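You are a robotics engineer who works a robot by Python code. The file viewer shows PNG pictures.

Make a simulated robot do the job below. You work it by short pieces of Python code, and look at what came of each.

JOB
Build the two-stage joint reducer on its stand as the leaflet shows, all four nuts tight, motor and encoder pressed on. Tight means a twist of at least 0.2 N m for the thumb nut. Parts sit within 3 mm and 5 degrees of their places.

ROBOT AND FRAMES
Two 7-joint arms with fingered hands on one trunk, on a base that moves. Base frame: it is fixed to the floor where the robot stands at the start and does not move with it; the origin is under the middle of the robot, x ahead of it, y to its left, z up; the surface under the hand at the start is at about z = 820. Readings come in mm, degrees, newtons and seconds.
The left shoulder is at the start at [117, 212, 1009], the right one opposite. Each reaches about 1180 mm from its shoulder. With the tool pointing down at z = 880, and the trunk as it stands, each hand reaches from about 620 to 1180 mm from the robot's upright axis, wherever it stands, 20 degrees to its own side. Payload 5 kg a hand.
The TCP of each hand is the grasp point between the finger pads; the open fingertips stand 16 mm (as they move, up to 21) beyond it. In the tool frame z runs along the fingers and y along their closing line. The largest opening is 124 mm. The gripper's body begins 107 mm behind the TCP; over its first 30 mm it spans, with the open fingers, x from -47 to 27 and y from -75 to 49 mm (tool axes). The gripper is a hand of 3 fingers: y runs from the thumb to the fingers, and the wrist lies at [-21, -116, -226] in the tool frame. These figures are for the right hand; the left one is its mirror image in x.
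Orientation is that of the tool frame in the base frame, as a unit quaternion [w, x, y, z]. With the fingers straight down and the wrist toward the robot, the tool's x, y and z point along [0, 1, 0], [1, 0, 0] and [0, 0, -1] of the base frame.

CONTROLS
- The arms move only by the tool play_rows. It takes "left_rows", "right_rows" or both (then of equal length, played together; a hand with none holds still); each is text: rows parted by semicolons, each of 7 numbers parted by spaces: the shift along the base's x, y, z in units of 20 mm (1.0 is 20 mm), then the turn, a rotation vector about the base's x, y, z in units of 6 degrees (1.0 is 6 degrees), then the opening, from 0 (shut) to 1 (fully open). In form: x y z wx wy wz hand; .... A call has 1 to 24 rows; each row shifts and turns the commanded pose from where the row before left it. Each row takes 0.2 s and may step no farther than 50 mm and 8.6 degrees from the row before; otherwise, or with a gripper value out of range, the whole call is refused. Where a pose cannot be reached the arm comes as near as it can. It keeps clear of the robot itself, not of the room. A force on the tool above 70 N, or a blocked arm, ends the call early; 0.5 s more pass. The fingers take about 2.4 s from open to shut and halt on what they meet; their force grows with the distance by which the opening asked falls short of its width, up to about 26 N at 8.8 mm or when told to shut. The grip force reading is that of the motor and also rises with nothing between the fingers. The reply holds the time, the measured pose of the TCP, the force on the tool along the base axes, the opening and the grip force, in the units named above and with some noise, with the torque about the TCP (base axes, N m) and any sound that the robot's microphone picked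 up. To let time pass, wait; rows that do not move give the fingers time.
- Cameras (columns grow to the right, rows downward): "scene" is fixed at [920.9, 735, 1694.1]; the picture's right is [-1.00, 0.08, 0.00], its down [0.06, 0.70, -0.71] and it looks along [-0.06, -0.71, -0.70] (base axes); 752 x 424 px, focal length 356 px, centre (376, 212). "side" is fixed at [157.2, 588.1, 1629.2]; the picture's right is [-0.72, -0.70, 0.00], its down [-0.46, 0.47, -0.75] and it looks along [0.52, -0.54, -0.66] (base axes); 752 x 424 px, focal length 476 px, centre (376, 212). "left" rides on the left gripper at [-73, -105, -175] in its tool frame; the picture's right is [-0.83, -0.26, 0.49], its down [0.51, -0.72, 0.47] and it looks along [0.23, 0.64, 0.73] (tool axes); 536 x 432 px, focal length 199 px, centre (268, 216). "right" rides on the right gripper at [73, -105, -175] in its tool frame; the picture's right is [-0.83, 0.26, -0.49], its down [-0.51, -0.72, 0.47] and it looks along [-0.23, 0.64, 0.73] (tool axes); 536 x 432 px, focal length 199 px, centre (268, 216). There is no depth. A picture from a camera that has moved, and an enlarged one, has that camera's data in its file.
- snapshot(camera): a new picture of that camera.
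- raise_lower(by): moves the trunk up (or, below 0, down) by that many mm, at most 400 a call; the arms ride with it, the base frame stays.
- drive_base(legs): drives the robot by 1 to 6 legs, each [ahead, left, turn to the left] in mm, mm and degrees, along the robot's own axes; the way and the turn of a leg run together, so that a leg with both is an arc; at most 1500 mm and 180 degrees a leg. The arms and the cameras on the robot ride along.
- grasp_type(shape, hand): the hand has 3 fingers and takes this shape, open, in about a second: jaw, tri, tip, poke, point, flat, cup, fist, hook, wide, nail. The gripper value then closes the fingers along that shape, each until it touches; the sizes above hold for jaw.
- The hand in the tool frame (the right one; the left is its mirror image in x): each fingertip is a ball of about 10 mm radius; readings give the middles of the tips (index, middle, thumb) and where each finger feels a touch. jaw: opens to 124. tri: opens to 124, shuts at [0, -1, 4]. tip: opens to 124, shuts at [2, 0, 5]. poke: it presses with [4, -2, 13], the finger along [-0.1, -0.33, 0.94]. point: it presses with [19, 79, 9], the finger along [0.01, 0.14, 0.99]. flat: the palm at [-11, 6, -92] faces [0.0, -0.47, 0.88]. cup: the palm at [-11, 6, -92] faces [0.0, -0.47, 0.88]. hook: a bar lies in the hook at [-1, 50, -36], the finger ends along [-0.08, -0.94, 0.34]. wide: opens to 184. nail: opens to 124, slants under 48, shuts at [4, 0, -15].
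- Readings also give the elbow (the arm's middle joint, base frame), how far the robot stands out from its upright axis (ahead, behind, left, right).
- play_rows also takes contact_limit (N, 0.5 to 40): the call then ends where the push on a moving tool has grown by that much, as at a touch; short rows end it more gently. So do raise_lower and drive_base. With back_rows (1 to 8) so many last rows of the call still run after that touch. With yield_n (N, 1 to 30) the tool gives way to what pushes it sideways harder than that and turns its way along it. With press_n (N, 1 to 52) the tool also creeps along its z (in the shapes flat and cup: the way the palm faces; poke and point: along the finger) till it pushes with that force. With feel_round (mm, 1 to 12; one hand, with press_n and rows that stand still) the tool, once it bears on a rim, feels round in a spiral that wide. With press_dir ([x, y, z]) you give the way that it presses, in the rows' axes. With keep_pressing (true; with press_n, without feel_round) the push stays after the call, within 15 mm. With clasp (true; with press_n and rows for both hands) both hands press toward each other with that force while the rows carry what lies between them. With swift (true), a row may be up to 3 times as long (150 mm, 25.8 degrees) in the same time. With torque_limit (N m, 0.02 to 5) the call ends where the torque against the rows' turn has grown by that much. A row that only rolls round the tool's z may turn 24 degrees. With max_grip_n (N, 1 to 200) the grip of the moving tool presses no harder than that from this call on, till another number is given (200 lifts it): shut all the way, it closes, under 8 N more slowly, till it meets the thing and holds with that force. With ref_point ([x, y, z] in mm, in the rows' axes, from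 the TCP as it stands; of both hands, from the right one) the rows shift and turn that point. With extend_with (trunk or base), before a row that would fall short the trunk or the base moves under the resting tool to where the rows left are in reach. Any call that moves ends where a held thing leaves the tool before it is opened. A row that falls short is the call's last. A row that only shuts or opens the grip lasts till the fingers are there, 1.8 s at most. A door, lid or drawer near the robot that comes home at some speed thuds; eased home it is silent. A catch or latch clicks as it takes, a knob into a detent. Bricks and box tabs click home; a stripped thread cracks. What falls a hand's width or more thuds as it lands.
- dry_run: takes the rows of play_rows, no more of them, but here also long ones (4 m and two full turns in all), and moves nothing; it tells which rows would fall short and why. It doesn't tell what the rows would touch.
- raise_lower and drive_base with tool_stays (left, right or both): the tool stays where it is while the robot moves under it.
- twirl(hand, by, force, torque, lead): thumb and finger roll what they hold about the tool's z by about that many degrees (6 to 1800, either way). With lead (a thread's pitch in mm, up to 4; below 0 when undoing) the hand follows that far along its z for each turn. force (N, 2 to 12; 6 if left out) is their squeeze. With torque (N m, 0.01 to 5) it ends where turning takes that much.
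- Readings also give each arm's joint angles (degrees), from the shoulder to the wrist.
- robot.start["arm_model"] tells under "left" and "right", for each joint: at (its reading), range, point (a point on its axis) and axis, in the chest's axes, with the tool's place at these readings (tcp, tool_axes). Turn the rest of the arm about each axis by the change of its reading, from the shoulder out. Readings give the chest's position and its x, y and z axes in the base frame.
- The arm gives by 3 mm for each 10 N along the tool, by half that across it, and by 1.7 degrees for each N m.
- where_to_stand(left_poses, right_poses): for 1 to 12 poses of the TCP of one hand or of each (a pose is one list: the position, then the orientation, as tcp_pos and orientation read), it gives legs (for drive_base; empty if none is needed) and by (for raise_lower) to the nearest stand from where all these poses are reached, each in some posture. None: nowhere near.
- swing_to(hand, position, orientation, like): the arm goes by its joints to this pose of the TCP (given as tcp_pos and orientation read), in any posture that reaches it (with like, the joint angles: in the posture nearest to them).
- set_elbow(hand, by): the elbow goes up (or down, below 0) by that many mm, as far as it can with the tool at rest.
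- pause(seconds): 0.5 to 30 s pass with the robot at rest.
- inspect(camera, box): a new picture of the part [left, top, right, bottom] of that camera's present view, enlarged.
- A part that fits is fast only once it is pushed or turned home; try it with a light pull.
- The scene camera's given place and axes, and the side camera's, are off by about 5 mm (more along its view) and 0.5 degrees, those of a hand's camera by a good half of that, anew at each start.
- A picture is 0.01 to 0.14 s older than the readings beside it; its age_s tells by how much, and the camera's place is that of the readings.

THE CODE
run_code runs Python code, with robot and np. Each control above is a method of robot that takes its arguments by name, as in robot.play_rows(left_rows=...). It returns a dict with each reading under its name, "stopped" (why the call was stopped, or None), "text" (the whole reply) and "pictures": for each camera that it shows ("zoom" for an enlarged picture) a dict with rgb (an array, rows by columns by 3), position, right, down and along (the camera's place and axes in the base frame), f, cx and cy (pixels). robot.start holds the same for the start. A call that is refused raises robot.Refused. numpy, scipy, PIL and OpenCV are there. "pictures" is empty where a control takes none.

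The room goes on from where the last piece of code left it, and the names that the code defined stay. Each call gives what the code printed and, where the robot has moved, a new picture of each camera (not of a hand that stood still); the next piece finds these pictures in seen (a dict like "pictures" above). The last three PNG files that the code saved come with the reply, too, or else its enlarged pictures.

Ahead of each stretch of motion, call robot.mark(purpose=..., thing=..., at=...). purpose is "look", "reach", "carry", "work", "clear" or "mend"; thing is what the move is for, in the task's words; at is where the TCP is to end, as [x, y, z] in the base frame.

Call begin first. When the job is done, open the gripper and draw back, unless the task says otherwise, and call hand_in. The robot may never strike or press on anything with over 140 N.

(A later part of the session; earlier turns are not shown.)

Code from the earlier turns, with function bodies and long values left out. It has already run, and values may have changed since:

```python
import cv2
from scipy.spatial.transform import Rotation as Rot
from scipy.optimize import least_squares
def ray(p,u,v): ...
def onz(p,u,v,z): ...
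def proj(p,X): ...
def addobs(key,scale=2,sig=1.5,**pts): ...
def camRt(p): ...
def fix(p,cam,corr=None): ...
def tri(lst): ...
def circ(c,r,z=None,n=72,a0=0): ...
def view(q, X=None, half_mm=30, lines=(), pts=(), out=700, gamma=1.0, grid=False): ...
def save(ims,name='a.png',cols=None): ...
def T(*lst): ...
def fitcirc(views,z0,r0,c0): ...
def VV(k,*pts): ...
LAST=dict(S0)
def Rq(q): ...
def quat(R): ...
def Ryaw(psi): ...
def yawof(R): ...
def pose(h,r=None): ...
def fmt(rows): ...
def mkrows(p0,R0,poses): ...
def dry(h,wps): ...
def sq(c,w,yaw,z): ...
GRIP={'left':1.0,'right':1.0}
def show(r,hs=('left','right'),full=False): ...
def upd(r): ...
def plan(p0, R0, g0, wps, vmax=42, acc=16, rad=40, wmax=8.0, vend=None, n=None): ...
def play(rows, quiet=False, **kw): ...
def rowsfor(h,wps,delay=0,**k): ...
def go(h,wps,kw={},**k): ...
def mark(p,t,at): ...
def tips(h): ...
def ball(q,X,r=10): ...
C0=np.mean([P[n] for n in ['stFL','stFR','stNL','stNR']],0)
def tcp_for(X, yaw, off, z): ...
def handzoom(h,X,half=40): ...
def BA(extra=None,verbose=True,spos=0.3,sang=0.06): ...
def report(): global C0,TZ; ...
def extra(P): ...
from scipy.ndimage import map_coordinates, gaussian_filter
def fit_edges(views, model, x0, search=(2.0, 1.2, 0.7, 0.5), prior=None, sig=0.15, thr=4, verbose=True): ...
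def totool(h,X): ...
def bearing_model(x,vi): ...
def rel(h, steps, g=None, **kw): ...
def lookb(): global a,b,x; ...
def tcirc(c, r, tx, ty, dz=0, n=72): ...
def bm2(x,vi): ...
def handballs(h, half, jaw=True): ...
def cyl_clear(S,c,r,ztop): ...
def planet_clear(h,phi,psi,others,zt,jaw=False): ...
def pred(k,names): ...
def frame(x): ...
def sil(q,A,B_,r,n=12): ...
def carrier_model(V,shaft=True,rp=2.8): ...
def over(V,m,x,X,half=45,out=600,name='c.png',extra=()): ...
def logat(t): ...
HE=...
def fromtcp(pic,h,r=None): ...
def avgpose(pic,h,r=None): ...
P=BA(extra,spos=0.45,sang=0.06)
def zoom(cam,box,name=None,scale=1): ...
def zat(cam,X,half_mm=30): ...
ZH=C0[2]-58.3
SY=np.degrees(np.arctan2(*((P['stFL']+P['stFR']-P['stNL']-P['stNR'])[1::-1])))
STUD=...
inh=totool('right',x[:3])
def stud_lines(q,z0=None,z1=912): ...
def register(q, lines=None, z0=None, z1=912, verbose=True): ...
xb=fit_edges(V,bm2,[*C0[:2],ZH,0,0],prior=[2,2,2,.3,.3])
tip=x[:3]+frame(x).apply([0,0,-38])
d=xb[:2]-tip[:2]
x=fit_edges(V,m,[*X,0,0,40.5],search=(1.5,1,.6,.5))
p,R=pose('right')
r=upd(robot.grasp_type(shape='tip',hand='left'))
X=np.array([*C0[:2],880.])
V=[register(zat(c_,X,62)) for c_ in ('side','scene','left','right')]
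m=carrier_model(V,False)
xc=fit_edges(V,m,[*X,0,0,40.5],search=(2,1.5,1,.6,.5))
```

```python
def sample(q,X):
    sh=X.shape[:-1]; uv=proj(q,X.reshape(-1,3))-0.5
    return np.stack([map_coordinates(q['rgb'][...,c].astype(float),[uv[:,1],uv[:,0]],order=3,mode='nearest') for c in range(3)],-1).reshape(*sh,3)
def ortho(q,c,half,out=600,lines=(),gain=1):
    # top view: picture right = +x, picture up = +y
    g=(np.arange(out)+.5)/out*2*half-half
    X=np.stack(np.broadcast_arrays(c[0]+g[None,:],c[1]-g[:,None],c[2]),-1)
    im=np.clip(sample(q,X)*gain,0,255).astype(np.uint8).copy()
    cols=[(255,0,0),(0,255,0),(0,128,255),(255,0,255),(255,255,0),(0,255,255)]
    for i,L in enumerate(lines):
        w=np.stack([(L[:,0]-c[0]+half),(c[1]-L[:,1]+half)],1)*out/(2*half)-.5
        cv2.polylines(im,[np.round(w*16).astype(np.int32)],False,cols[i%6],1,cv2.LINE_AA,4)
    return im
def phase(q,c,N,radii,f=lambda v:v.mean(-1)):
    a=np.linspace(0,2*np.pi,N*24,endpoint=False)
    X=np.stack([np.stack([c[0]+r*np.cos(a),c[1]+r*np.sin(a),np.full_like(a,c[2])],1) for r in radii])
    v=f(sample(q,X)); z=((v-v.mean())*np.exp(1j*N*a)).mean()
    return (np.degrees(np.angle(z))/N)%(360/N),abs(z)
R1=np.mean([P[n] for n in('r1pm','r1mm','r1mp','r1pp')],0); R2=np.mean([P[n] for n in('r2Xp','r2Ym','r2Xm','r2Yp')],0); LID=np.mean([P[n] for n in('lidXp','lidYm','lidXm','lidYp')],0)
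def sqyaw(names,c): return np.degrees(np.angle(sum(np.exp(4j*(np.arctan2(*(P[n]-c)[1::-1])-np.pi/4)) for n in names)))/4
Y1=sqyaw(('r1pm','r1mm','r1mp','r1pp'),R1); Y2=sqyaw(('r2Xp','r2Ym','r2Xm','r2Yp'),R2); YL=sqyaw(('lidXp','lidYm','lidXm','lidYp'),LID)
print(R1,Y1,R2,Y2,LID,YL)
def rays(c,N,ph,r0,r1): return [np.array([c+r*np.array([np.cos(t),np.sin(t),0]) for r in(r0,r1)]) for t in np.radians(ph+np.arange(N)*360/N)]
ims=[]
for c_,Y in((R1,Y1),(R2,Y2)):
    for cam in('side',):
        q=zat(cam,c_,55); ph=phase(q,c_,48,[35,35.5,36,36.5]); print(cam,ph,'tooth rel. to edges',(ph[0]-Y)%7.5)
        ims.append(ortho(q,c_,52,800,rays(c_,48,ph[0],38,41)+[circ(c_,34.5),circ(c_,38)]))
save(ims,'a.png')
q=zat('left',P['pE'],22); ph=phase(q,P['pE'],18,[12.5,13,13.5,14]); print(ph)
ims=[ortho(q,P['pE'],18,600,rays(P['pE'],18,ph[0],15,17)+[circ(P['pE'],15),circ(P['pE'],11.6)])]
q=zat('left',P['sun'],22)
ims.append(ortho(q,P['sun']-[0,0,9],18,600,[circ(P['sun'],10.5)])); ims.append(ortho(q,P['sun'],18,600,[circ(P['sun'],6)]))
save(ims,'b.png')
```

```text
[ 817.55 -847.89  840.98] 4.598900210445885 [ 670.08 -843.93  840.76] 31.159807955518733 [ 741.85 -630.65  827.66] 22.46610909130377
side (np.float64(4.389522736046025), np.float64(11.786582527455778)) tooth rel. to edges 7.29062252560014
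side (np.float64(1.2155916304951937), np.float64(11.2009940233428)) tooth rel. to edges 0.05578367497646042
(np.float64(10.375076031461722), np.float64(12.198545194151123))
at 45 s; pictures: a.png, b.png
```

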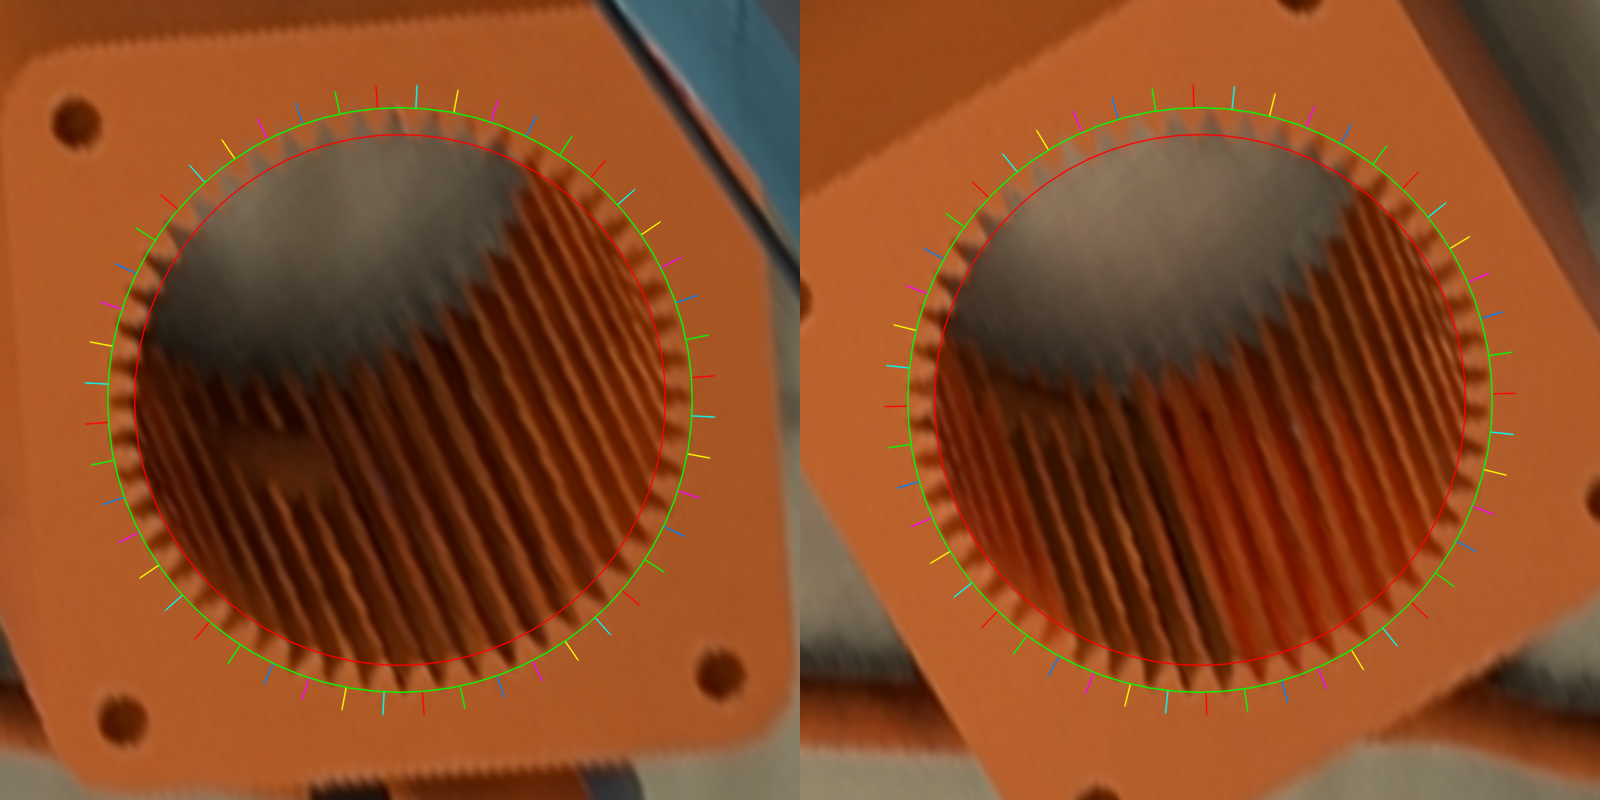

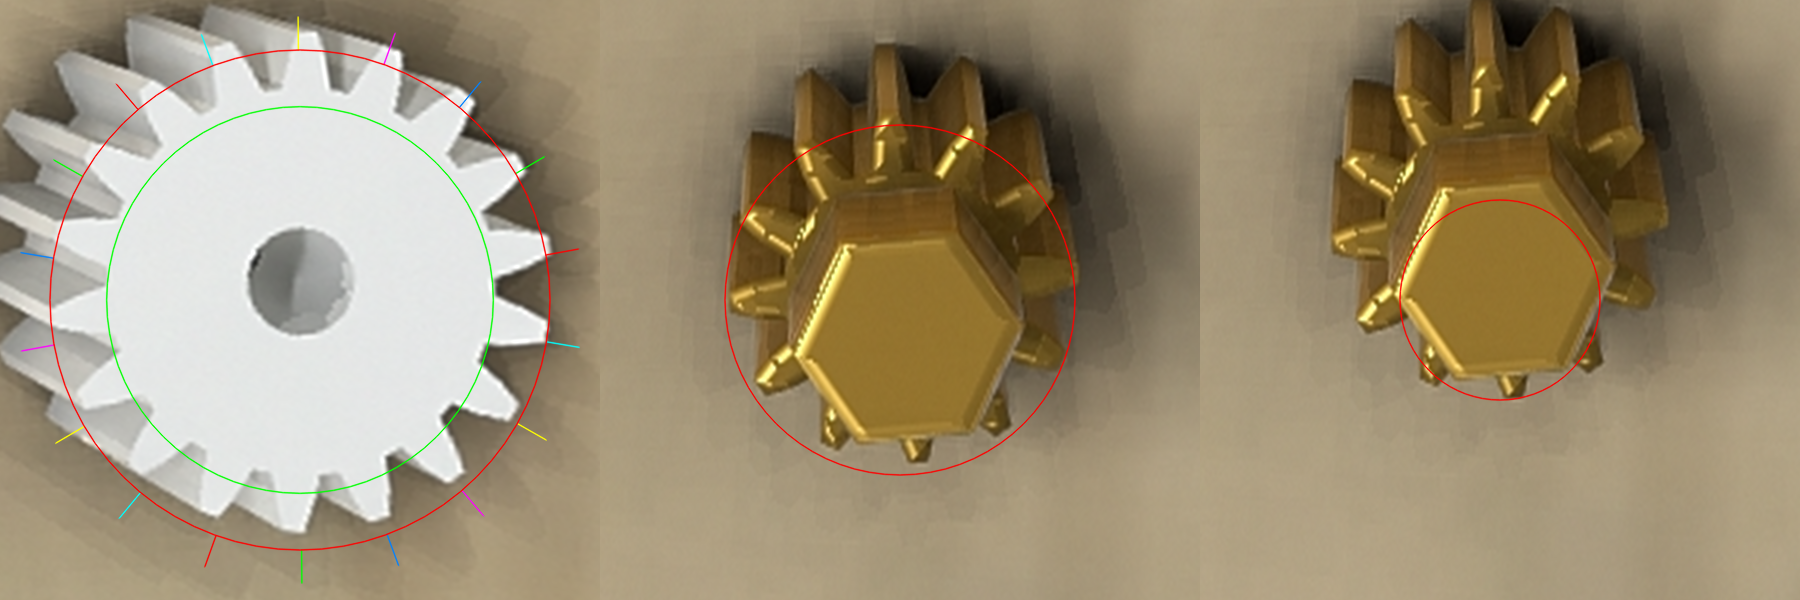

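```python
def gear_outline(N,rr,rt,wr,wt,n=4):
    L=[]
    for k in range(N):
        a=2*np.pi*k/N; Rm=np.array([[np.cos(a),-np.sin(a)],[np.sin(a),np.cos(a)]])
        t=np.linspace(.2,.85,n)[:,None]
        A=np.array([np.sqrt(rr**2-wr**2),-wr]);B_=np.array([rt,-wt])
        L.append(np.c_[(A+(B_-A)*t)@Rm.T,np.zeros(n)]); L.append(np.c_[((B_+(A-B_)*t)*[1,-1])@Rm.T,np.zeros(n)])
    return L
GO=gear_outline(18,11.65,14.9,1.55,0.5)
WHITE=(.33,.33,.5); NWHITE=(-.33,-.33,-.5)
def planet_lines(x,hole=True):
    R=frame(x); c=np.array(x[:3]); L=[(c+R.apply(l),WHITE) for l in GO]
    if hole: L.append((c+R.apply(circ([0,0,0],3.2,n=36)),NWHITE))
    return L
# faster, vectorised edge fit
def fit_edges(views,model,x0,search=(2.0,1.2,0.7,0.5),prior=None,sig=0.15,thr=4,verbose=True,xp=None):
    x=np.array(x0,float); xp=np.array(x0 if xp is None else xp,float); ims=[gaussian_filter(q['rgb'].astype(np.float32),(1,1,0)) for q in views]
    for srch in search:
        T=[]
        for vi,q in enumerate(views):
            M=model(x,vi); 
            if not M: T.append(None); continue
            uvs=[proj(q,L) for L,w in M]; t=np.vstack([np.gradient(u,axis=0) for u in uvs]); uv=np.vstack(uvs)
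            Wt=np.vstack([np.tile(np.zeros(3) if w is None else np.array(w,float),(len(L),1)) for L,w in M]); free=~Wt.any(1)
            t/=np.linalg.norm(t,axis=1)[:,None]+1e-9; n=np.stack([t[:,1],-t[:,0]],1)
            pxmm=q['f']/((M[0][0].mean(0)-q['position'])@q['along']); m=max(3,int(srch*pxmm*2)); s=np.arange(-m-2,m+3)*0.5
            S=uv[:,None,:]+s[None,:,None]*n[:,None,:]-0.5
            pr=np.stack([map_coordinates(ims[vi][...,c],[S[...,1],S[...,0]],order=1,mode='nearest') for c in range(3)],-1)
            g=(pr[:,4:]-pr[:,:-4])/2
            g=np.where(free[:,None],np.linalg.norm(g,axis=-1),np.einsum('nsc,nc->ns',g,Wt))
            ss=s[2:-2]; k=(g*np.exp(-0.5*(ss/(1.5*srch*pxmm))**2)).argmax(1); i=np.arange(len(k)); gm=g[i,k]
            H,W=q['rgb'].shape[:2]
            ok=(gm>thr)&(k>0)&(k<len(ss)-1)&(uv[:,0]>2)&(uv[:,0]<W-2)&(uv[:,1]>2)&(uv[:,1]<H-2)
            kk=np.clip(k,1,len(ss)-2); den=g[i,kk-1]-2*g[i,kk]+g[i,kk+1]
            off=ss[kk]+0.25*np.clip((g[i,kk-1]-g[i,kk+1])/np.where(np.abs(den)<1e-6,1e-6,den),-1,1)
            T.append((ok,uv+off[:,None]*n,n,pxmm,np.sqrt(np.clip(gm/(4*thr),0,1))))
        def res(y):
            out=[]
            for vi,tt in enumerate(T):
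                if tt is None: continue
                ok,tg,n,pxmm,wt=tt
                e=(((proj(views[vi],np.vstack([L for L,w in model(y,vi)]))-tg)*n).sum(1)/pxmm/sig*wt)[ok]
                c=max(1,srch/0.5); out.append(np.sign(e)*c*np.sqrt(np.log1p((e/c)**2)))
            if prior is not None: out.append((y-xp)/np.array(prior))
            return np.concatenate(out)
        sol=least_squares(res,x,max_nfev=25); x=sol.x
    fit_edges.inl=int((np.abs(sol.fun)<1.0).sum())
    if verbose: print('edge fit',x,'n',len(sol.fun),'inliers',fit_edges.inl)
    return x
GOA=np.array(GO); HOLE=circ([0,0,0],3.2,n=36)
def planet_lines(x,hole=True):
    Rm=frame(x).as_matrix(); c=np.array(x[:3]); L=[(l,WHITE) for l in c+GOA@Rm.T]
    if hole: L.append((c+HOLE@Rm.T,NWHITE))
    return L
def fit_planet(V,c,th=None,prior=(1.5,1.5,.15,.1,.1,10),verbose=True,srch=(1.2,.8,.5)):
    best=None
    for t0 in ([th] if th is not None else (0,5,10,15)):
        x=fit_edges(V,lambda x,vi:planet_lines(x),[*c,0,0,t0],search=srch,prior=prior,verbose=False)
        if best is None or fit_edges.inl>best[0]: best=(fit_edges.inl,x)
    x=best[1]; x[5]%=20
    if verbose: print('planet',x,'inliers',best[0])
    return x
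PL={};ims=[]
for n in('pE','pD','pB','pC','pA','pF'):
    q=zat('scene',P[n],22); PL[n]=fit_planet([q],P[n]); ims.append(view(q,P[n],20,[l for l,_ in planet_lines(PL[n])],out=400))
q=zat('left',P['pE'],22); xE=fit_planet([q],P['pE']); ims.append(view(q,P['pE'],22,[l for l,_ in planet_lines(xE)],out=400))
save(ims,'a.png',4)
```

```text
planet [783.91 153.55 831.7    0.01   0.07   8.33] inliers 170
planet [641.47 343.88 831.7    0.03   0.05   7.91] inliers 184
planet [926.73 330.91 831.72  -0.     0.05  11.02] inliers 181
planet [921.26 388.87 831.72  -0.     0.05  10.31] inliers 172
planet [1014.47  257.99  831.72   -0.01    0.06    1.95] inliers 171
planet [ 627.23 -664.85  831.69    0.01    0.11   18.47] inliers 153
planet [784.05 154.49 831.8   -0.06   0.03   8.39] inliers 173
at 51 s; pictures: a.png
```

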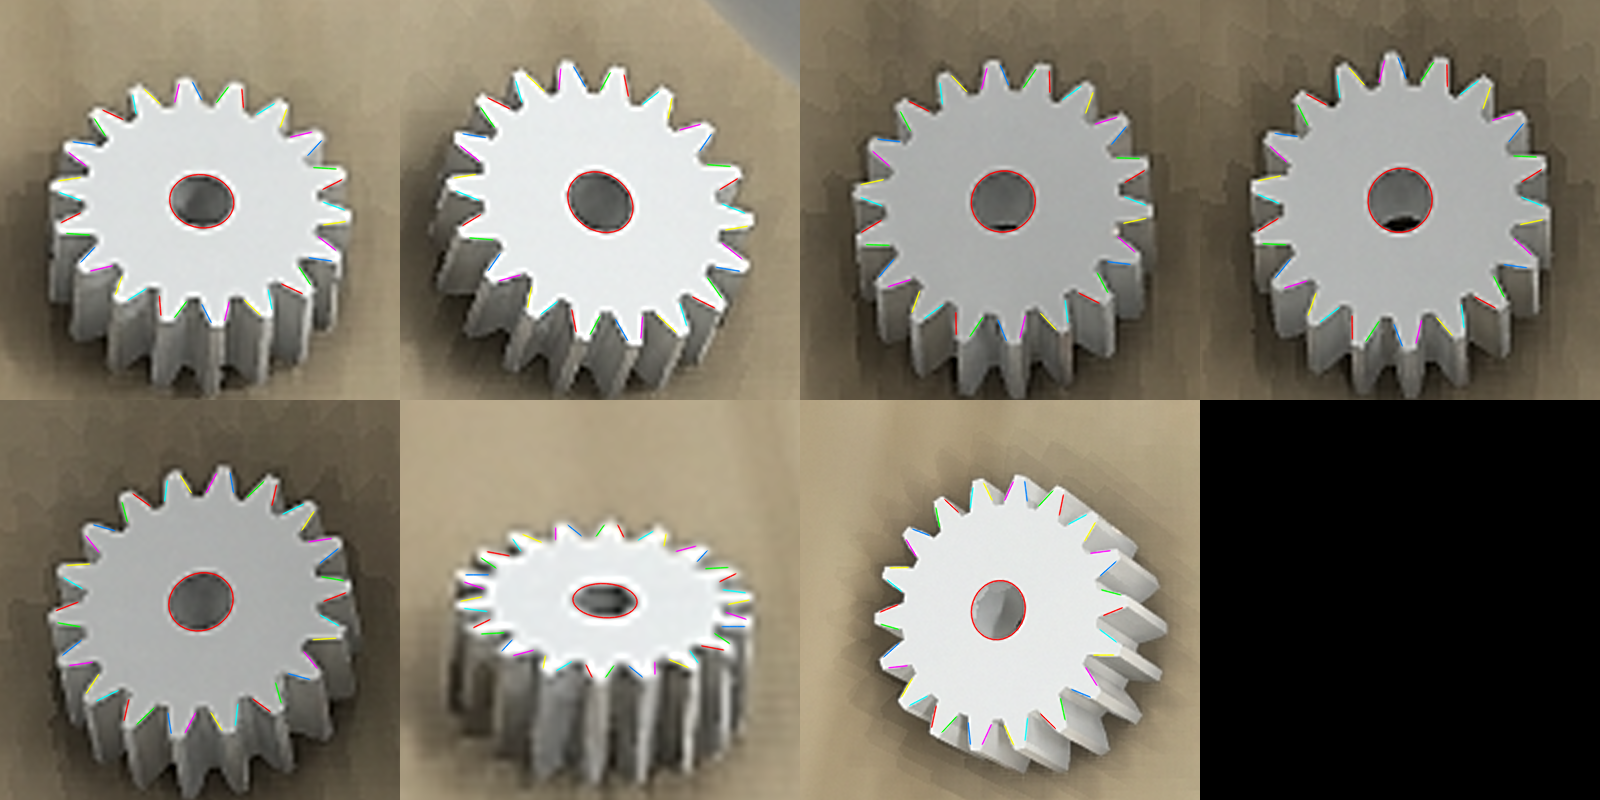

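```python
for phi,oth in((279.8,[]),(159.8,[279.8]),(39.8,[279.8,159.8]),(159.8,[]),(279.8,[159.8]),(39.8,[159.8]),(279.8,[159.8,39.8])):
    print(phi,oth,[(ps,round(float(planet_clear('left',phi,ps,oth,891.4)),1)) for ps in(-91.5,-71.5,-51.5,-31.5,-11.5,8.5,28.5)])
CMD={}
t=tcp_for(PL['pE'],-61.65,(-1,0),836.6)
r=go('left',[([t[0],t[1],858],-61.65,0.40),(t,-61.65,0.36)],rad=5,vmax=9,acc=5,vend=2.5)
print(LAST['left_fingertips'],totool('left',PL['pE'][:3]))
q=zat('left',PL['pE'][:3],35); x=fit_planet([q],PL['pE'][:3],PL['pE'][5]); print(totool('left',x[:3]))
q2=zat('scene',PL['pE'][:3],35)
tp=tips('left'); save([view(k,PL['pE'][:3],38,[ball(k,tp[0]),ball(k,tp[2])],out=700) for k in(q,q2)],'c.png')
```

```text
279.8 [] [(-91.5, 21.5), (-71.5, 12.0), (-51.5, 0.2), (-31.5, -12.0), (-11.5, -4.0), (8.5, -5.0), (28.5, -9.3)]
159.8 [279.8] [(-91.5, 0.8), (-71.5, -9.6), (-51.5, -11.7), (-31.5, -9.7), (-11.5, -0.5), (8.5, 5.5), (28.5, -10.3)]
39.8 [279.8, 159.8] [(-91.5, -9.7), (-71.5, -12.0), (-51.5, 3.2), (-31.5, 1.3), (-11.5, -8.2), (8.5, -10.5), (28.5, -10.5)]
159.8 [] [(-91.5, 2.4), (-71.5, -9.6), (-51.5, -11.7), (-31.5, -0.2), (-11.5, 10.6), (8.5, 5.5), (28.5, -10.3)]
279.8 [159.8] [(-91.5, 1.3), (-71.5, -8.2), (-51.5, -10.5), (-31.5, -12.0), (-11.5, -4.0), (8.5, -5.0), (28.5, -9.3)]
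39.8 [159.8] [(-91.5, 4.4), (-71.5, -12.0), (-51.5, 3.2), (-31.5, 1.3), (-11.5, -8.2), (8.5, -10.5), (28.5, -10.5)]
279.8 [159.8, 39.8] [(-91.5, -10.5), (-71.5, -8.2), (-51.5, -10.5), (-31.5, -12.0), (-11.5, -4.0), (8.5, -5.0), (28.5, -9.3)]
t=55.3 stopped=None
 left pos [784.  155.4 838.5] yaw -61.6 tilt(0.0,0.0) F [-0.1, 0.6, 0.2] T [-0.03, 0.01, 0.03] w 44.2 gf 0.1
  left joints allow a turn about the tool's z of: [160.0, -180.0]
[[0.5, 31.6, 5.3], [13.4, -3.8, -57.0], [0.4, -32.9, 4.2]] [-0.96  1.59  6.8 ]
planet [783.89 154.74 831.86  -0.07   0.04   8.39] inliers 174
[-0.41  0.53  6.64]
at 55 s; pictures: scene, left, side, c.png
```

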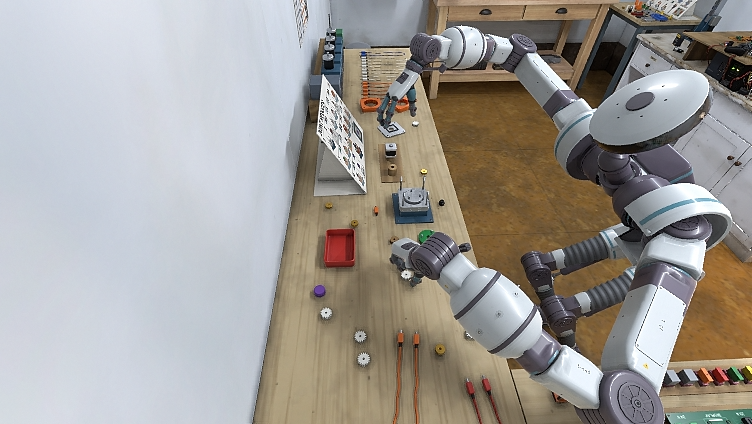

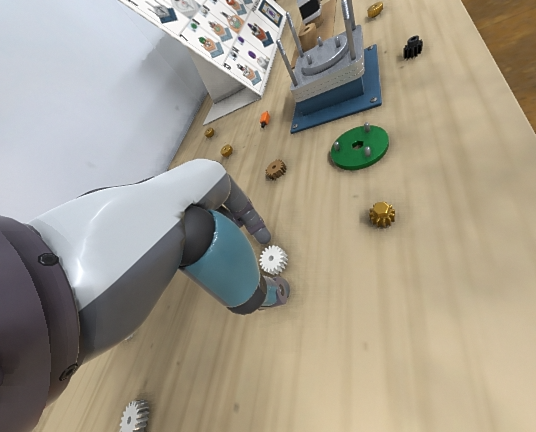

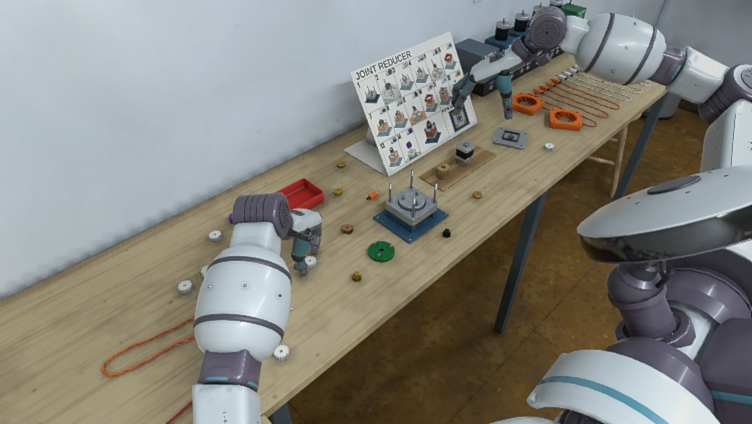

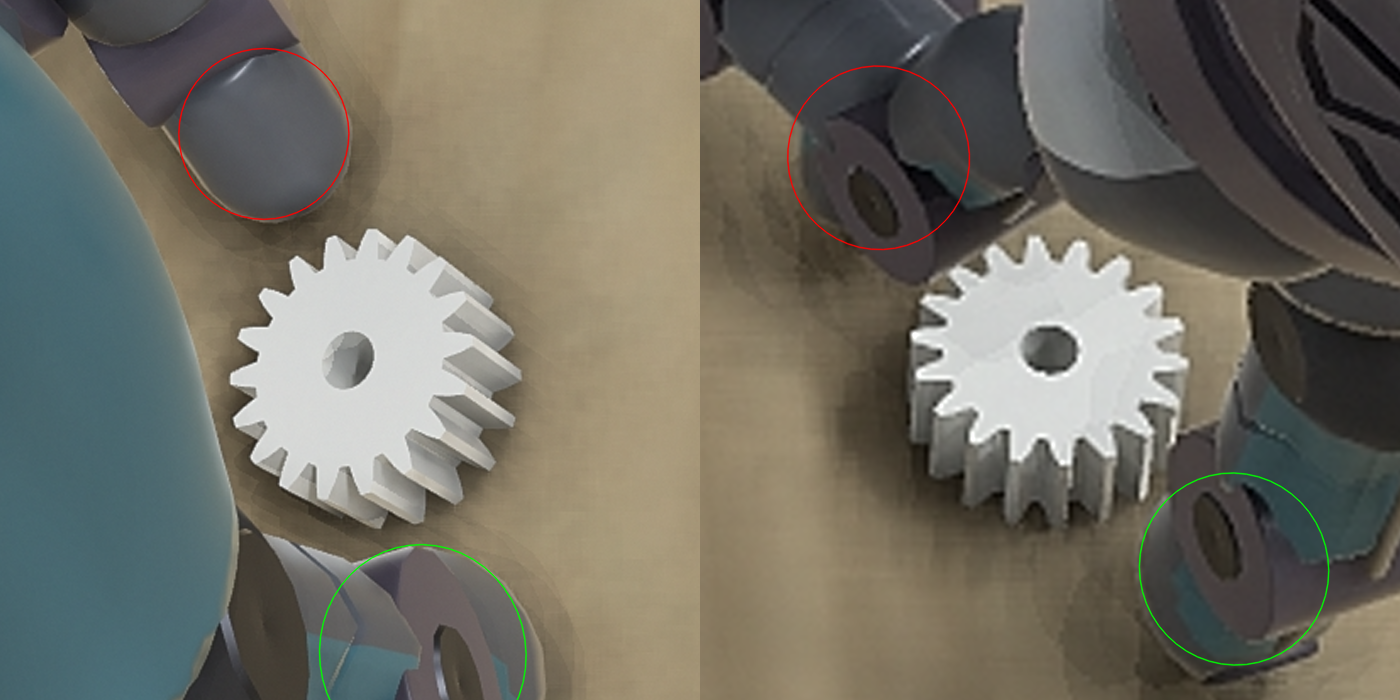

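```python
EST={'left':(np.array([784.4,155.4,838.1]),pose('left')[1]),'right':pose('right')}
def meas(h,r=None):
    r=r or LAST; return np.array(r[h+'_tcp_pos'],float),Rq(r[h+'_orientation'])
def pose(h,r=None): return meas(h,r) if r is not None else (EST[h][0].copy(),EST[h][1])
def fromtcp(pic,h,r=None):
    p,R=meas(h,r); q=dict(pic); Rc=(R*HE[h][1]).as_matrix()
    q.update(position=p+R.apply(HE[h][0]),right=Rc[:,0],down=Rc[:,1],along=Rc[:,2]); return q
def resync(h): EST[h]=meas(h)
def play(rows,quiet=False,**kw):
    N=max(len(v) for v in rows.values())
    for h,v in rows.items():
        while len(v)<N: v.append([0,0,0,0,0,0,v[-1][6]])
    for i in range(0,N,24):
        r=upd(robot.play_rows(**{h+'_rows':fmt(v[i:i+24]) for h,v in rows.items()},**kw))
        for h,v in rows.items():
            GRIP[h]=v[i:i+24][-1][6]; p,R=EST[h]
            for w in v[i:i+24]: p=p+20*np.array(w[:3]); R=Rot.from_rotvec(np.radians(6*np.array(w[3:6])))*R
            pm,Rm=meas(h); k=np.array([.35,.35,.35])
            if r['stopped'] or np.linalg.norm(pm-p)>4 or 'feel_round' in kw or 'yield_n' in kw or 'ref_point' in kw: k[:]=1
            elif 'press_n' in kw: k[2]=1
            EST[h]=(p+k*(pm-p),Rot.from_rotvec(max(k[0],.5)*(Rm*R.inv()).as_rotvec())*R)
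        if r['stopped']: break
    if not quiet: show(r,list(rows))
    return r
def show(r,hs=('left','right'),full=False):
    s='t=%.1f stopped=%s'%(r['time_s'],r['stopped'])
    for h in hs:
        p,R=meas(h,r); z=R.as_matrix()[:,2]
        s+='\n %s pos %s (est %s) yaw %.1f tilt(%.1f,%.1f) F %s T %s w %.1f gf %.1f'%(h,p,EST[h][0],yawof(R),np.degrees(z[0]),np.degrees(z[1]),r[h+'_ft_force'],r[h+'_ft_torque'],r[h+'_grip_width'],r[h+'_finger_force'])
    known=('stopped','text','time_s','pictures','trunk travel left (down, up)','robot x, y, heading','stands out','chest position','chest axes')
    std=('tcp_pos','orientation','ft_force','ft_torque','grip_width','finger_force','shape','fingertips','joint angles','elbow')
    for k,v in r.items():
        if k in known or 'joints allow' in k or any(k==h+'_'+x for h in('left','right') for x in std): continue
        if k.split('_')[0] in('left','right') and k.split('_')[0] not in hs: continue
        s+='\n  %s: %s'%(k,v)
    for ln in r['text'].split('\n'):
        if not any(ln.startswith(str(k)+':') for k in r) and ln.strip() and ln!=r['stopped']: s+='\n  > '+ln
    print(s)
r=rel('left',[(0.3,-0.5,-1.7,0,0.31),(0,0,0,0,0),(0,0,0,0,0)],max_grip_n=10)
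print(LAST['left_fingertips'])
q=zat('left',PL['pE'][:3],35); x=fit_planet([q],PL['pE'][:3],PL['pE'][5],prior=(2,2,.15,3,3,10),srch=(2,1.2,.8,.5)); print(totool('left',x[:3]))
q2=zat('scene',PL['pE'][:3],35)
tp=tips('left'); save([view(k,PL['pE'][:3],38,[l for l,_ in planet_lines(x)],out=700) for k in(q,q2)],'c.png')
```

```text
t=57.4 stopped=None
 left pos [784.4 153.9 836.5] (est [784.59 154.55 836.43]) yaw -61.6 tilt(0.0,0.0) F [-0.2, 0.2, -0.2] T [0.0, 0.02, 0.02] w 21.2 gf 9.7
  left_mean force: [0.11, 0.05, 0.45]
  left_touch: [[-1.9, 12.3, 6.3], None, [0.3, -13.9, 6.2]]
[[-2.3, 19.2, 4.9], [12.8, -4.2, -64.8], [0.5, -23.0, 3.5]]
planet [783.3  154.95 831.74  -1.29   0.66   4.06] inliers 124
[-0.95 -0.97  4.7 ]
at 57 s; pictures: scene, left, side, c.png
```

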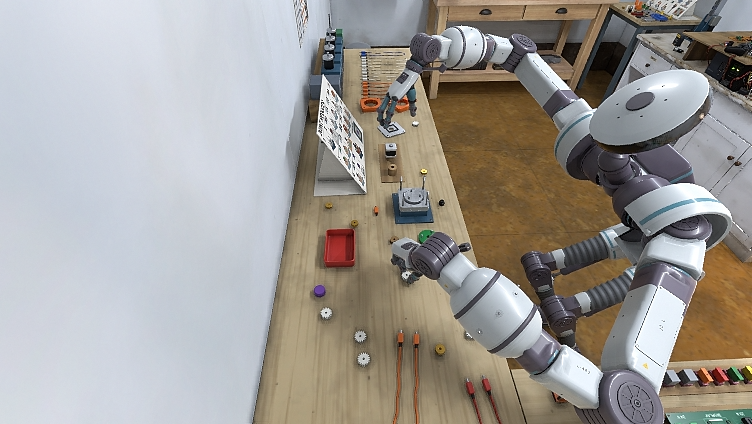

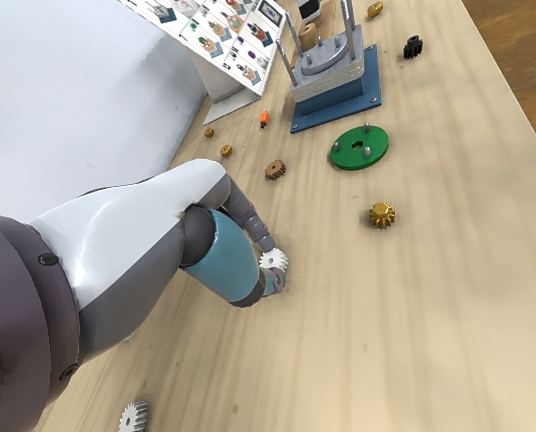

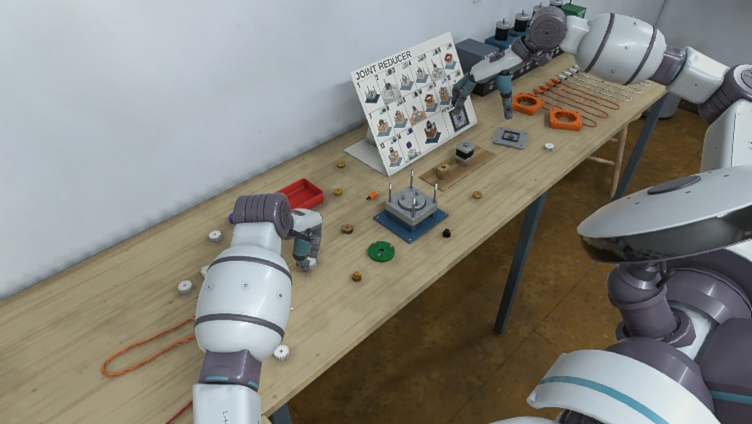

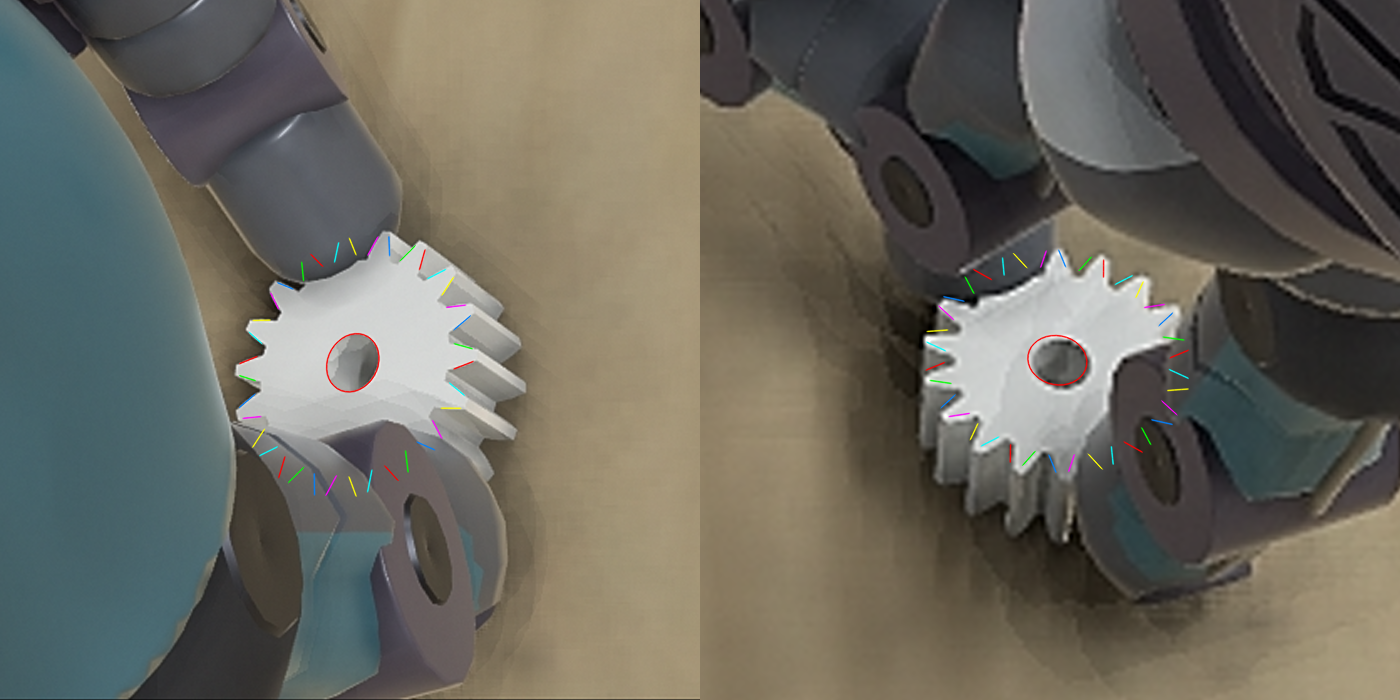

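```python
RHO=SY+3.75
def want_theta(phi): return (phi+((48*(RHO-phi))%360)/18)%20
def pinpos(xc,k,z=0): return np.array(xc[:3])+frame(xc).apply([22.5*np.cos(k*2*np.pi/3),22.5*np.sin(k*2*np.pi/3),z])
V=[zat(c_,[*C0[:2],880],62) for c_ in ('side',)]+[register(zat('right',[*C0[:2],880],62))]
xc=fit_edges(V,carrier_model(V,False),xc,search=(1.5,1,.6,.5))
th=want_theta(xc[5]); print('want',th)
def carry_planet(h,x,xc,k,psi0,th,via=None,zsafe=957):
    p,R=pose(h); inh=totool(h,x[:3]); ph=x[5]-yawof(R)
    psi=psi0+((th-ph-psi0+10)%20-10)
    pin=pinpos(xc,k,11); t=tcp_for(pin,psi,inh[:2],pin[2]+4+12+inh[2]); print('psi',psi,'t',t,'inh',inh)
    mark('carry','planet gear',t-[0,0,14])
    d=t[:2]-p[:2]; L=np.linalg.norm(d); u=d/L
    wps=[(p+[0,0,28],None),([*(t[:2]-u*min(110,L*.5)),zsafe+8],psi+(yawof(R)-psi)*.2),([t[0],t[1],zsafe],psi),(t,psi)]
    r=go(h,wps,rad=20,vend=4,vmax=40); return inh,ph
inh,ph=carry_planet('left',x,xc,2,-87,th)
def look_planet(h,inh,ph,cams=('left','right','scene'),xc=None,k=None,z0=None,z1=912):
    p,R=pose(h); X=p+R.apply(inh)
    V=[register(zat(c_,X-[0,0,8],62),z0=z0,z1=z1) for c_ in cams]
    x=fit_edges(V,lambda x,vi:planet_lines(x),[*X,0,0,(ph+yawof(R))%20],search=(2,1.2,.8,.5),prior=(2,2,1,4,4,6))
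    bot=x[:3]+frame(x).apply([0,0,-12]); print('in hand',totool(h,x[:3]),'bottom',bot)
    ex=[]
    if xc is not None:
        pin=pinpos(xc,k,11); print('pin',pin,'delta',pin-bot); ex=[circ(pin,2.8),circ(pinpos(xc,k),2.8)]
    over(V,lambda x,i:planet_lines(x),x,X-[0,0,8],45,extra=ex)
    return x,V
x,V=look_planet('left',inh,ph,xc=xc,k=2)
```

```text
reg right [-1.12  0.47  0.  ]
edge fit [ 723.05 -129.74  879.44   -0.45   -0.1    39.77] n 352 inliers 294
want 18.50816924498021
psi -87.2037758992553 t [ 727.78 -152.86  911.13] inh [-0.95 -0.97  4.7 ]
t=60.4 stopped=None
 left pos [ 726.  -153.5  909.8] (est [ 727.16 -153.08  910.66]) yaw -87.5 tilt(-0.3,0.2) F [0.1, 0.2, -0.3] T [0.03, 0.01, 0.0] w 21.5 gf 9.7
  left_touch: [[-1.1, 11.6, 6.3], None, [-0.7, -13.6, 6.3]]
reg left [ 0.07  0.26 -0.  ]
reg right [-1.01  0.45 -0.  ]
edge fit [ 725.21 -151.82  904.94   -3.79    1.66   16.65] n 214 inliers 123
in hand [-1.87 -1.34  5.73] bottom [ 726.   -152.17  892.97]
pin [ 726.79 -151.94  890.43] delta [ 0.79  0.23 -2.54]
at 60 s; pictures: scene, left, side, c.png
```

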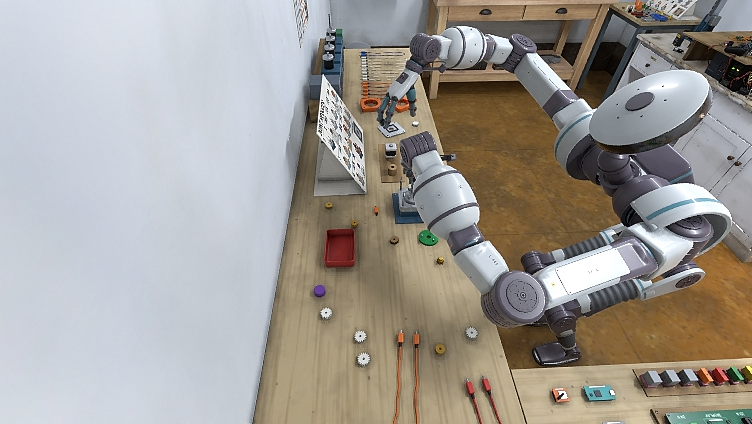

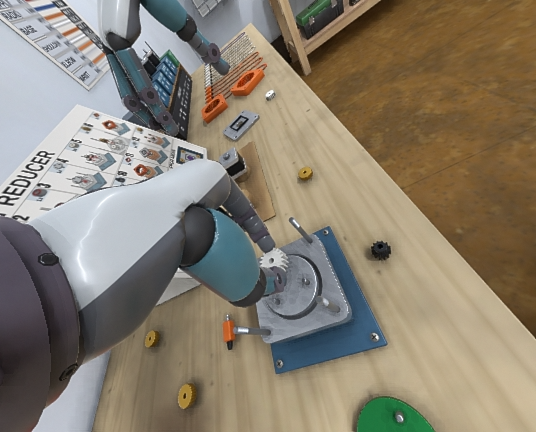

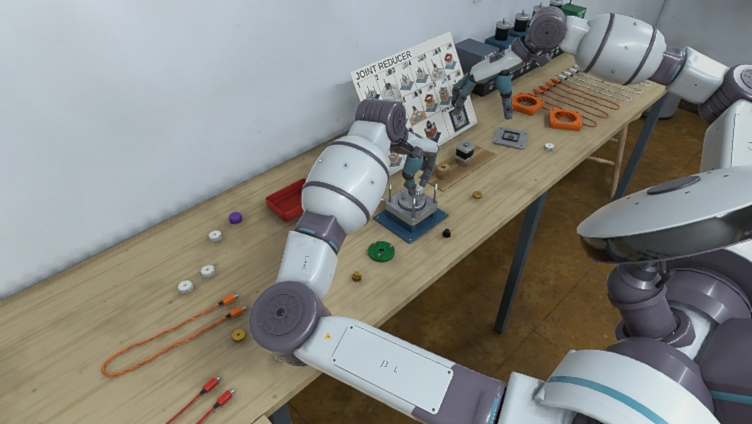

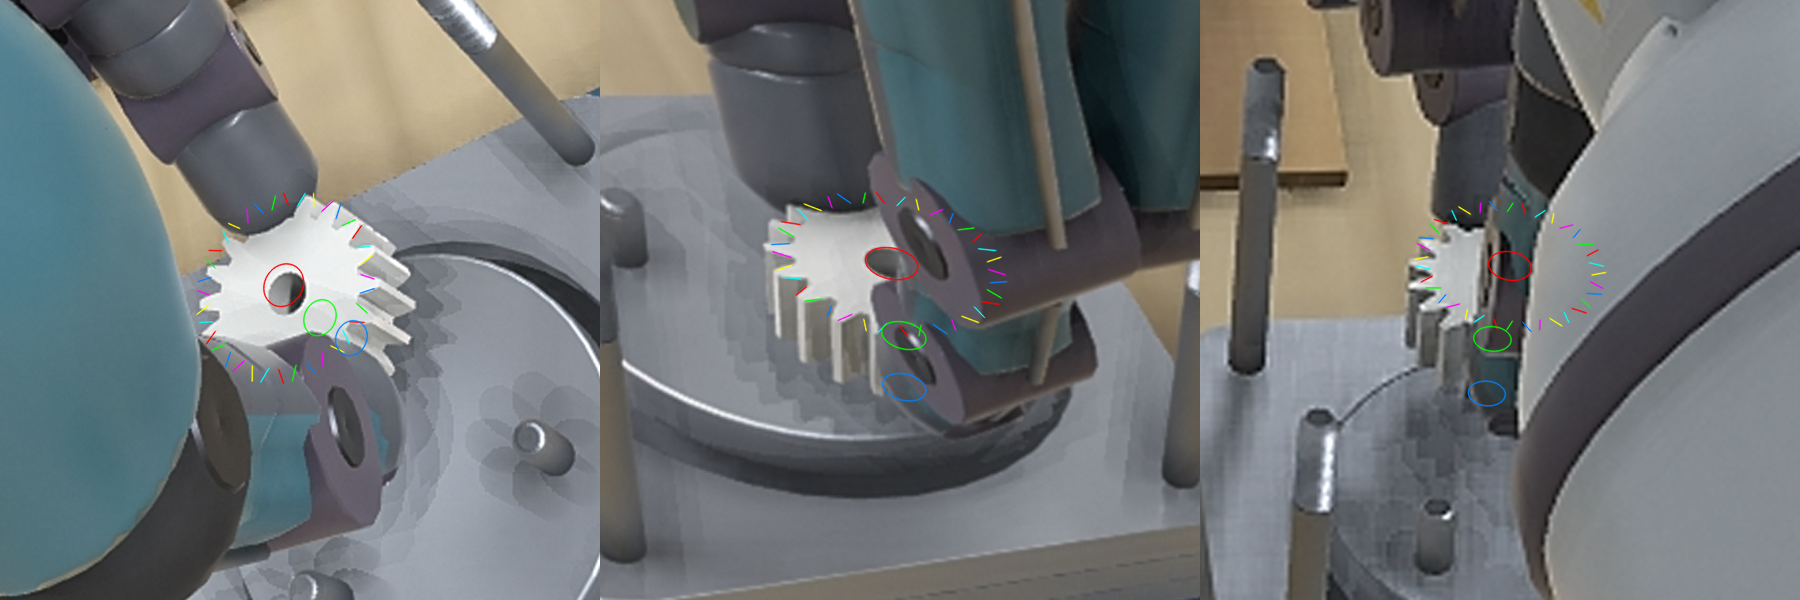

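```python
def multifit(V,model,x0,prior,jit,n=10,search=(1.5,1,.6,.5),seed=0):
    rng=np.random.default_rng(seed); best=None
    for i in range(n):
        xs=np.array(x0,float)+(rng.normal(size=len(x0))*jit if i else 0)
        x=fit_edges(V,model,xs,search=search,prior=prior,verbose=False,xp=x0)
        if best is None or fit_edges.inl>best[0]: best=(fit_edges.inl,x)
    print('fit',best[1],'inliers',best[0]); return best[1]
p,R=pose('left'); X=p+R.apply(inh)
V=V[:3]+[zat('side',X,30)]
# hand camera alone first
x1=multifit(V[:1],lambda x,vi:planet_lines(x),[*X,0,0,18.5],(2,2,.3,5,5,6),np.array([1,1,0,2,2,2]),n=12)
x=multifit(V,lambda x,vi:planet_lines(x),x1,(2,2,2,5,5,6),np.array([.5,.5,.7,1.5,1.5,1]),n=8)
bot=x[:3]+frame(x).apply([0,0,-12]); pin=pinpos(xc,2,11); print(totool('left',x[:3]),pin-bot)
over(V,lambda x,i:planet_lines(x),x,X-[0,0,4],26)
```

```text
fit [ 724.6  -149.82  905.94    0.17    0.83   20.96] inliers 121
fit [ 725.42 -150.82  903.66    1.71    1.47   20.73] inliers 250
[-1.61 -2.33  7.01] [ 1.72 -0.81 -1.24]
at 60 s; pictures: c.png
```

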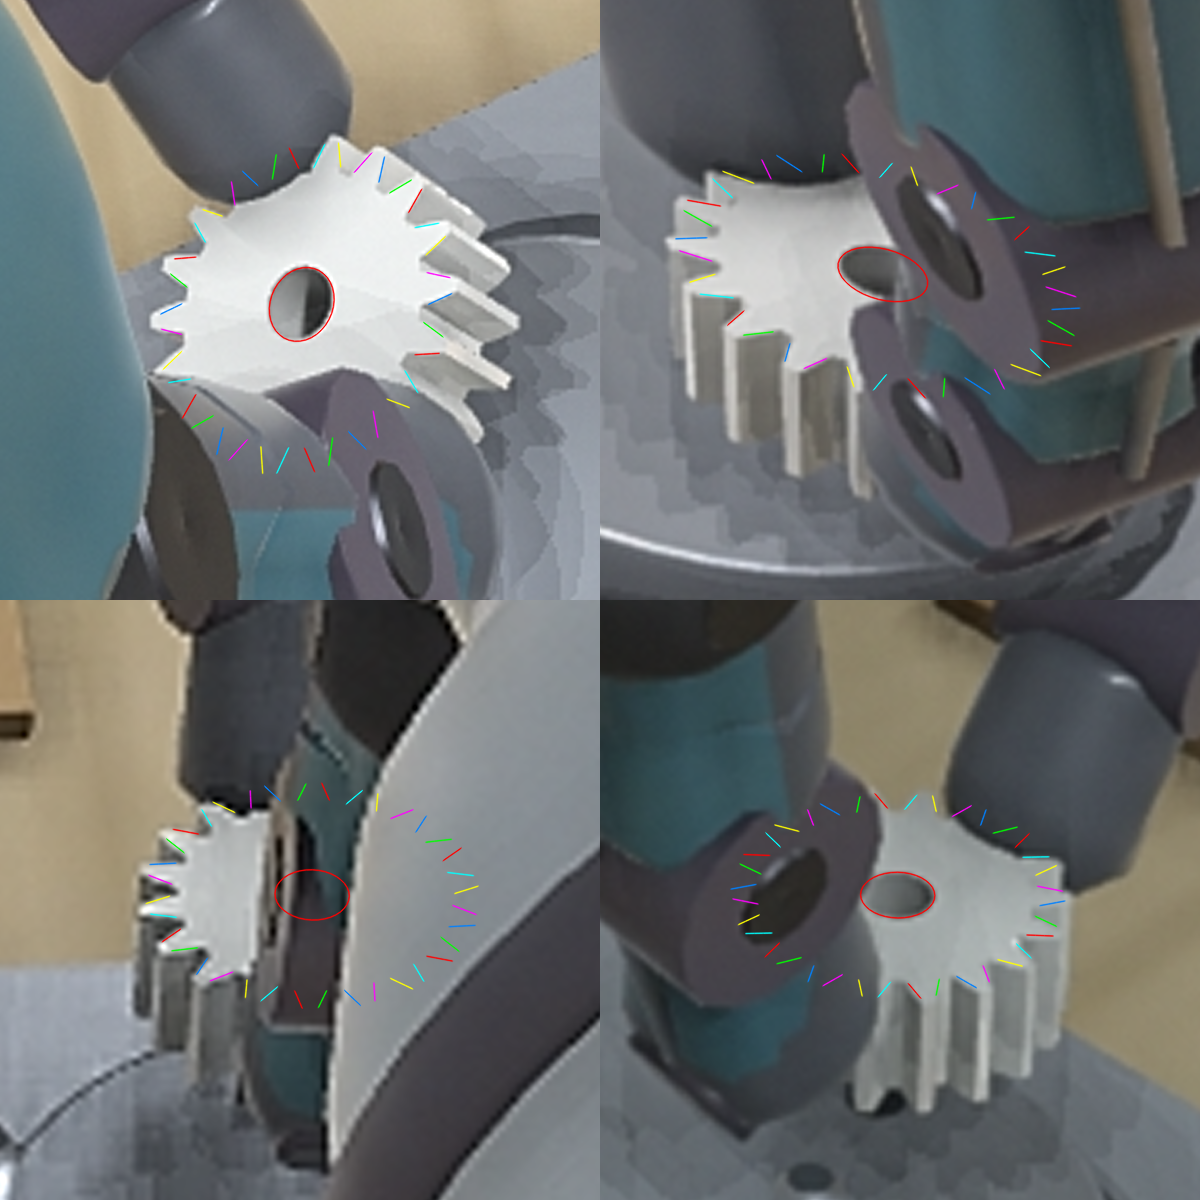

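```python
d=pin-bot; dy=(th-x[5]+10)%20-10
inh=totool('left',x[:3]); ph=x[5]-yawof(pose('left')[1])
r=rel('left',[(d[0]/2,d[1]/2,0,dy/2)]*2+[(0,0,-0.7)]*2+[(0,0,-1.2)]*3+[(0,0,-1.8)]*3+[(0,0,-0.8)],contact_limit=3)
def look_planet(h,inh,ph,cams=('left','right','scene','side'),xc=None,k=None,z0=None,z1=912,half=26):
    p,R=pose(h); X=p+R.apply(inh)
    V=[register(zat(c_,X-[0,0,8],62),z0=z0,z1=z1) if c_ in('left','right') else zat(c_,X,30) for c_ in cams]
    mdl=lambda x,vi:planet_lines(x)
    x1=multifit(V[:1],mdl,[*X,0,0,(ph+yawof(R))%20],(2,2,.3,5,5,6),np.array([1,1,0,2,2,2]),n=8)
    x=multifit(V,mdl,x1,(2,2,2,5,5,6),np.array([.5,.5,.7,1.5,1.5,1]),n=6)
    bot=x[:3]+frame(x).apply([0,0,-12]); print('in hand',totool(h,x[:3]),'bottom',bot)
    if xc is not None: print('pin',pinpos(xc,k,11),'delta',pinpos(xc,k,11)-bot)
    over(V,mdl,x,X-[0,0,4],half)
    return x,V
x,V=look_planet('left',inh,ph,xc=xc,k=2)
```

```text
t=63.1 stopped=None
 left pos [ 730.6 -154.2  898.5] (est [ 729.48 -154.    899.13]) yaw -89.4 tilt(-0.2,0.1) F [-0.7, -0.2, 1.7] T [0.01, 0.01, -0.01] w 21.5 gf 10.2
  left_touch: [[-2.2, 12.2, 5.9], None, [-1.1, -13.8, 7.3]]
reg left [-1.6  -0.32  0.  ]
reg right [-1.03  0.39  0.  ]
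fit [ 728.66 -152.58  892.26   -0.42    1.95   19.23] inliers 116
fit [ 728.36 -152.13  892.94    1.61    1.68   18.52] inliers 268
in hand [-1.08 -1.87  6.19] bottom [ 728.03 -152.48  880.95]
pin [ 726.79 -151.94  890.43] delta [-1.24  0.54  9.48]
at 63 s; pictures: scene, left, side, c.png
```

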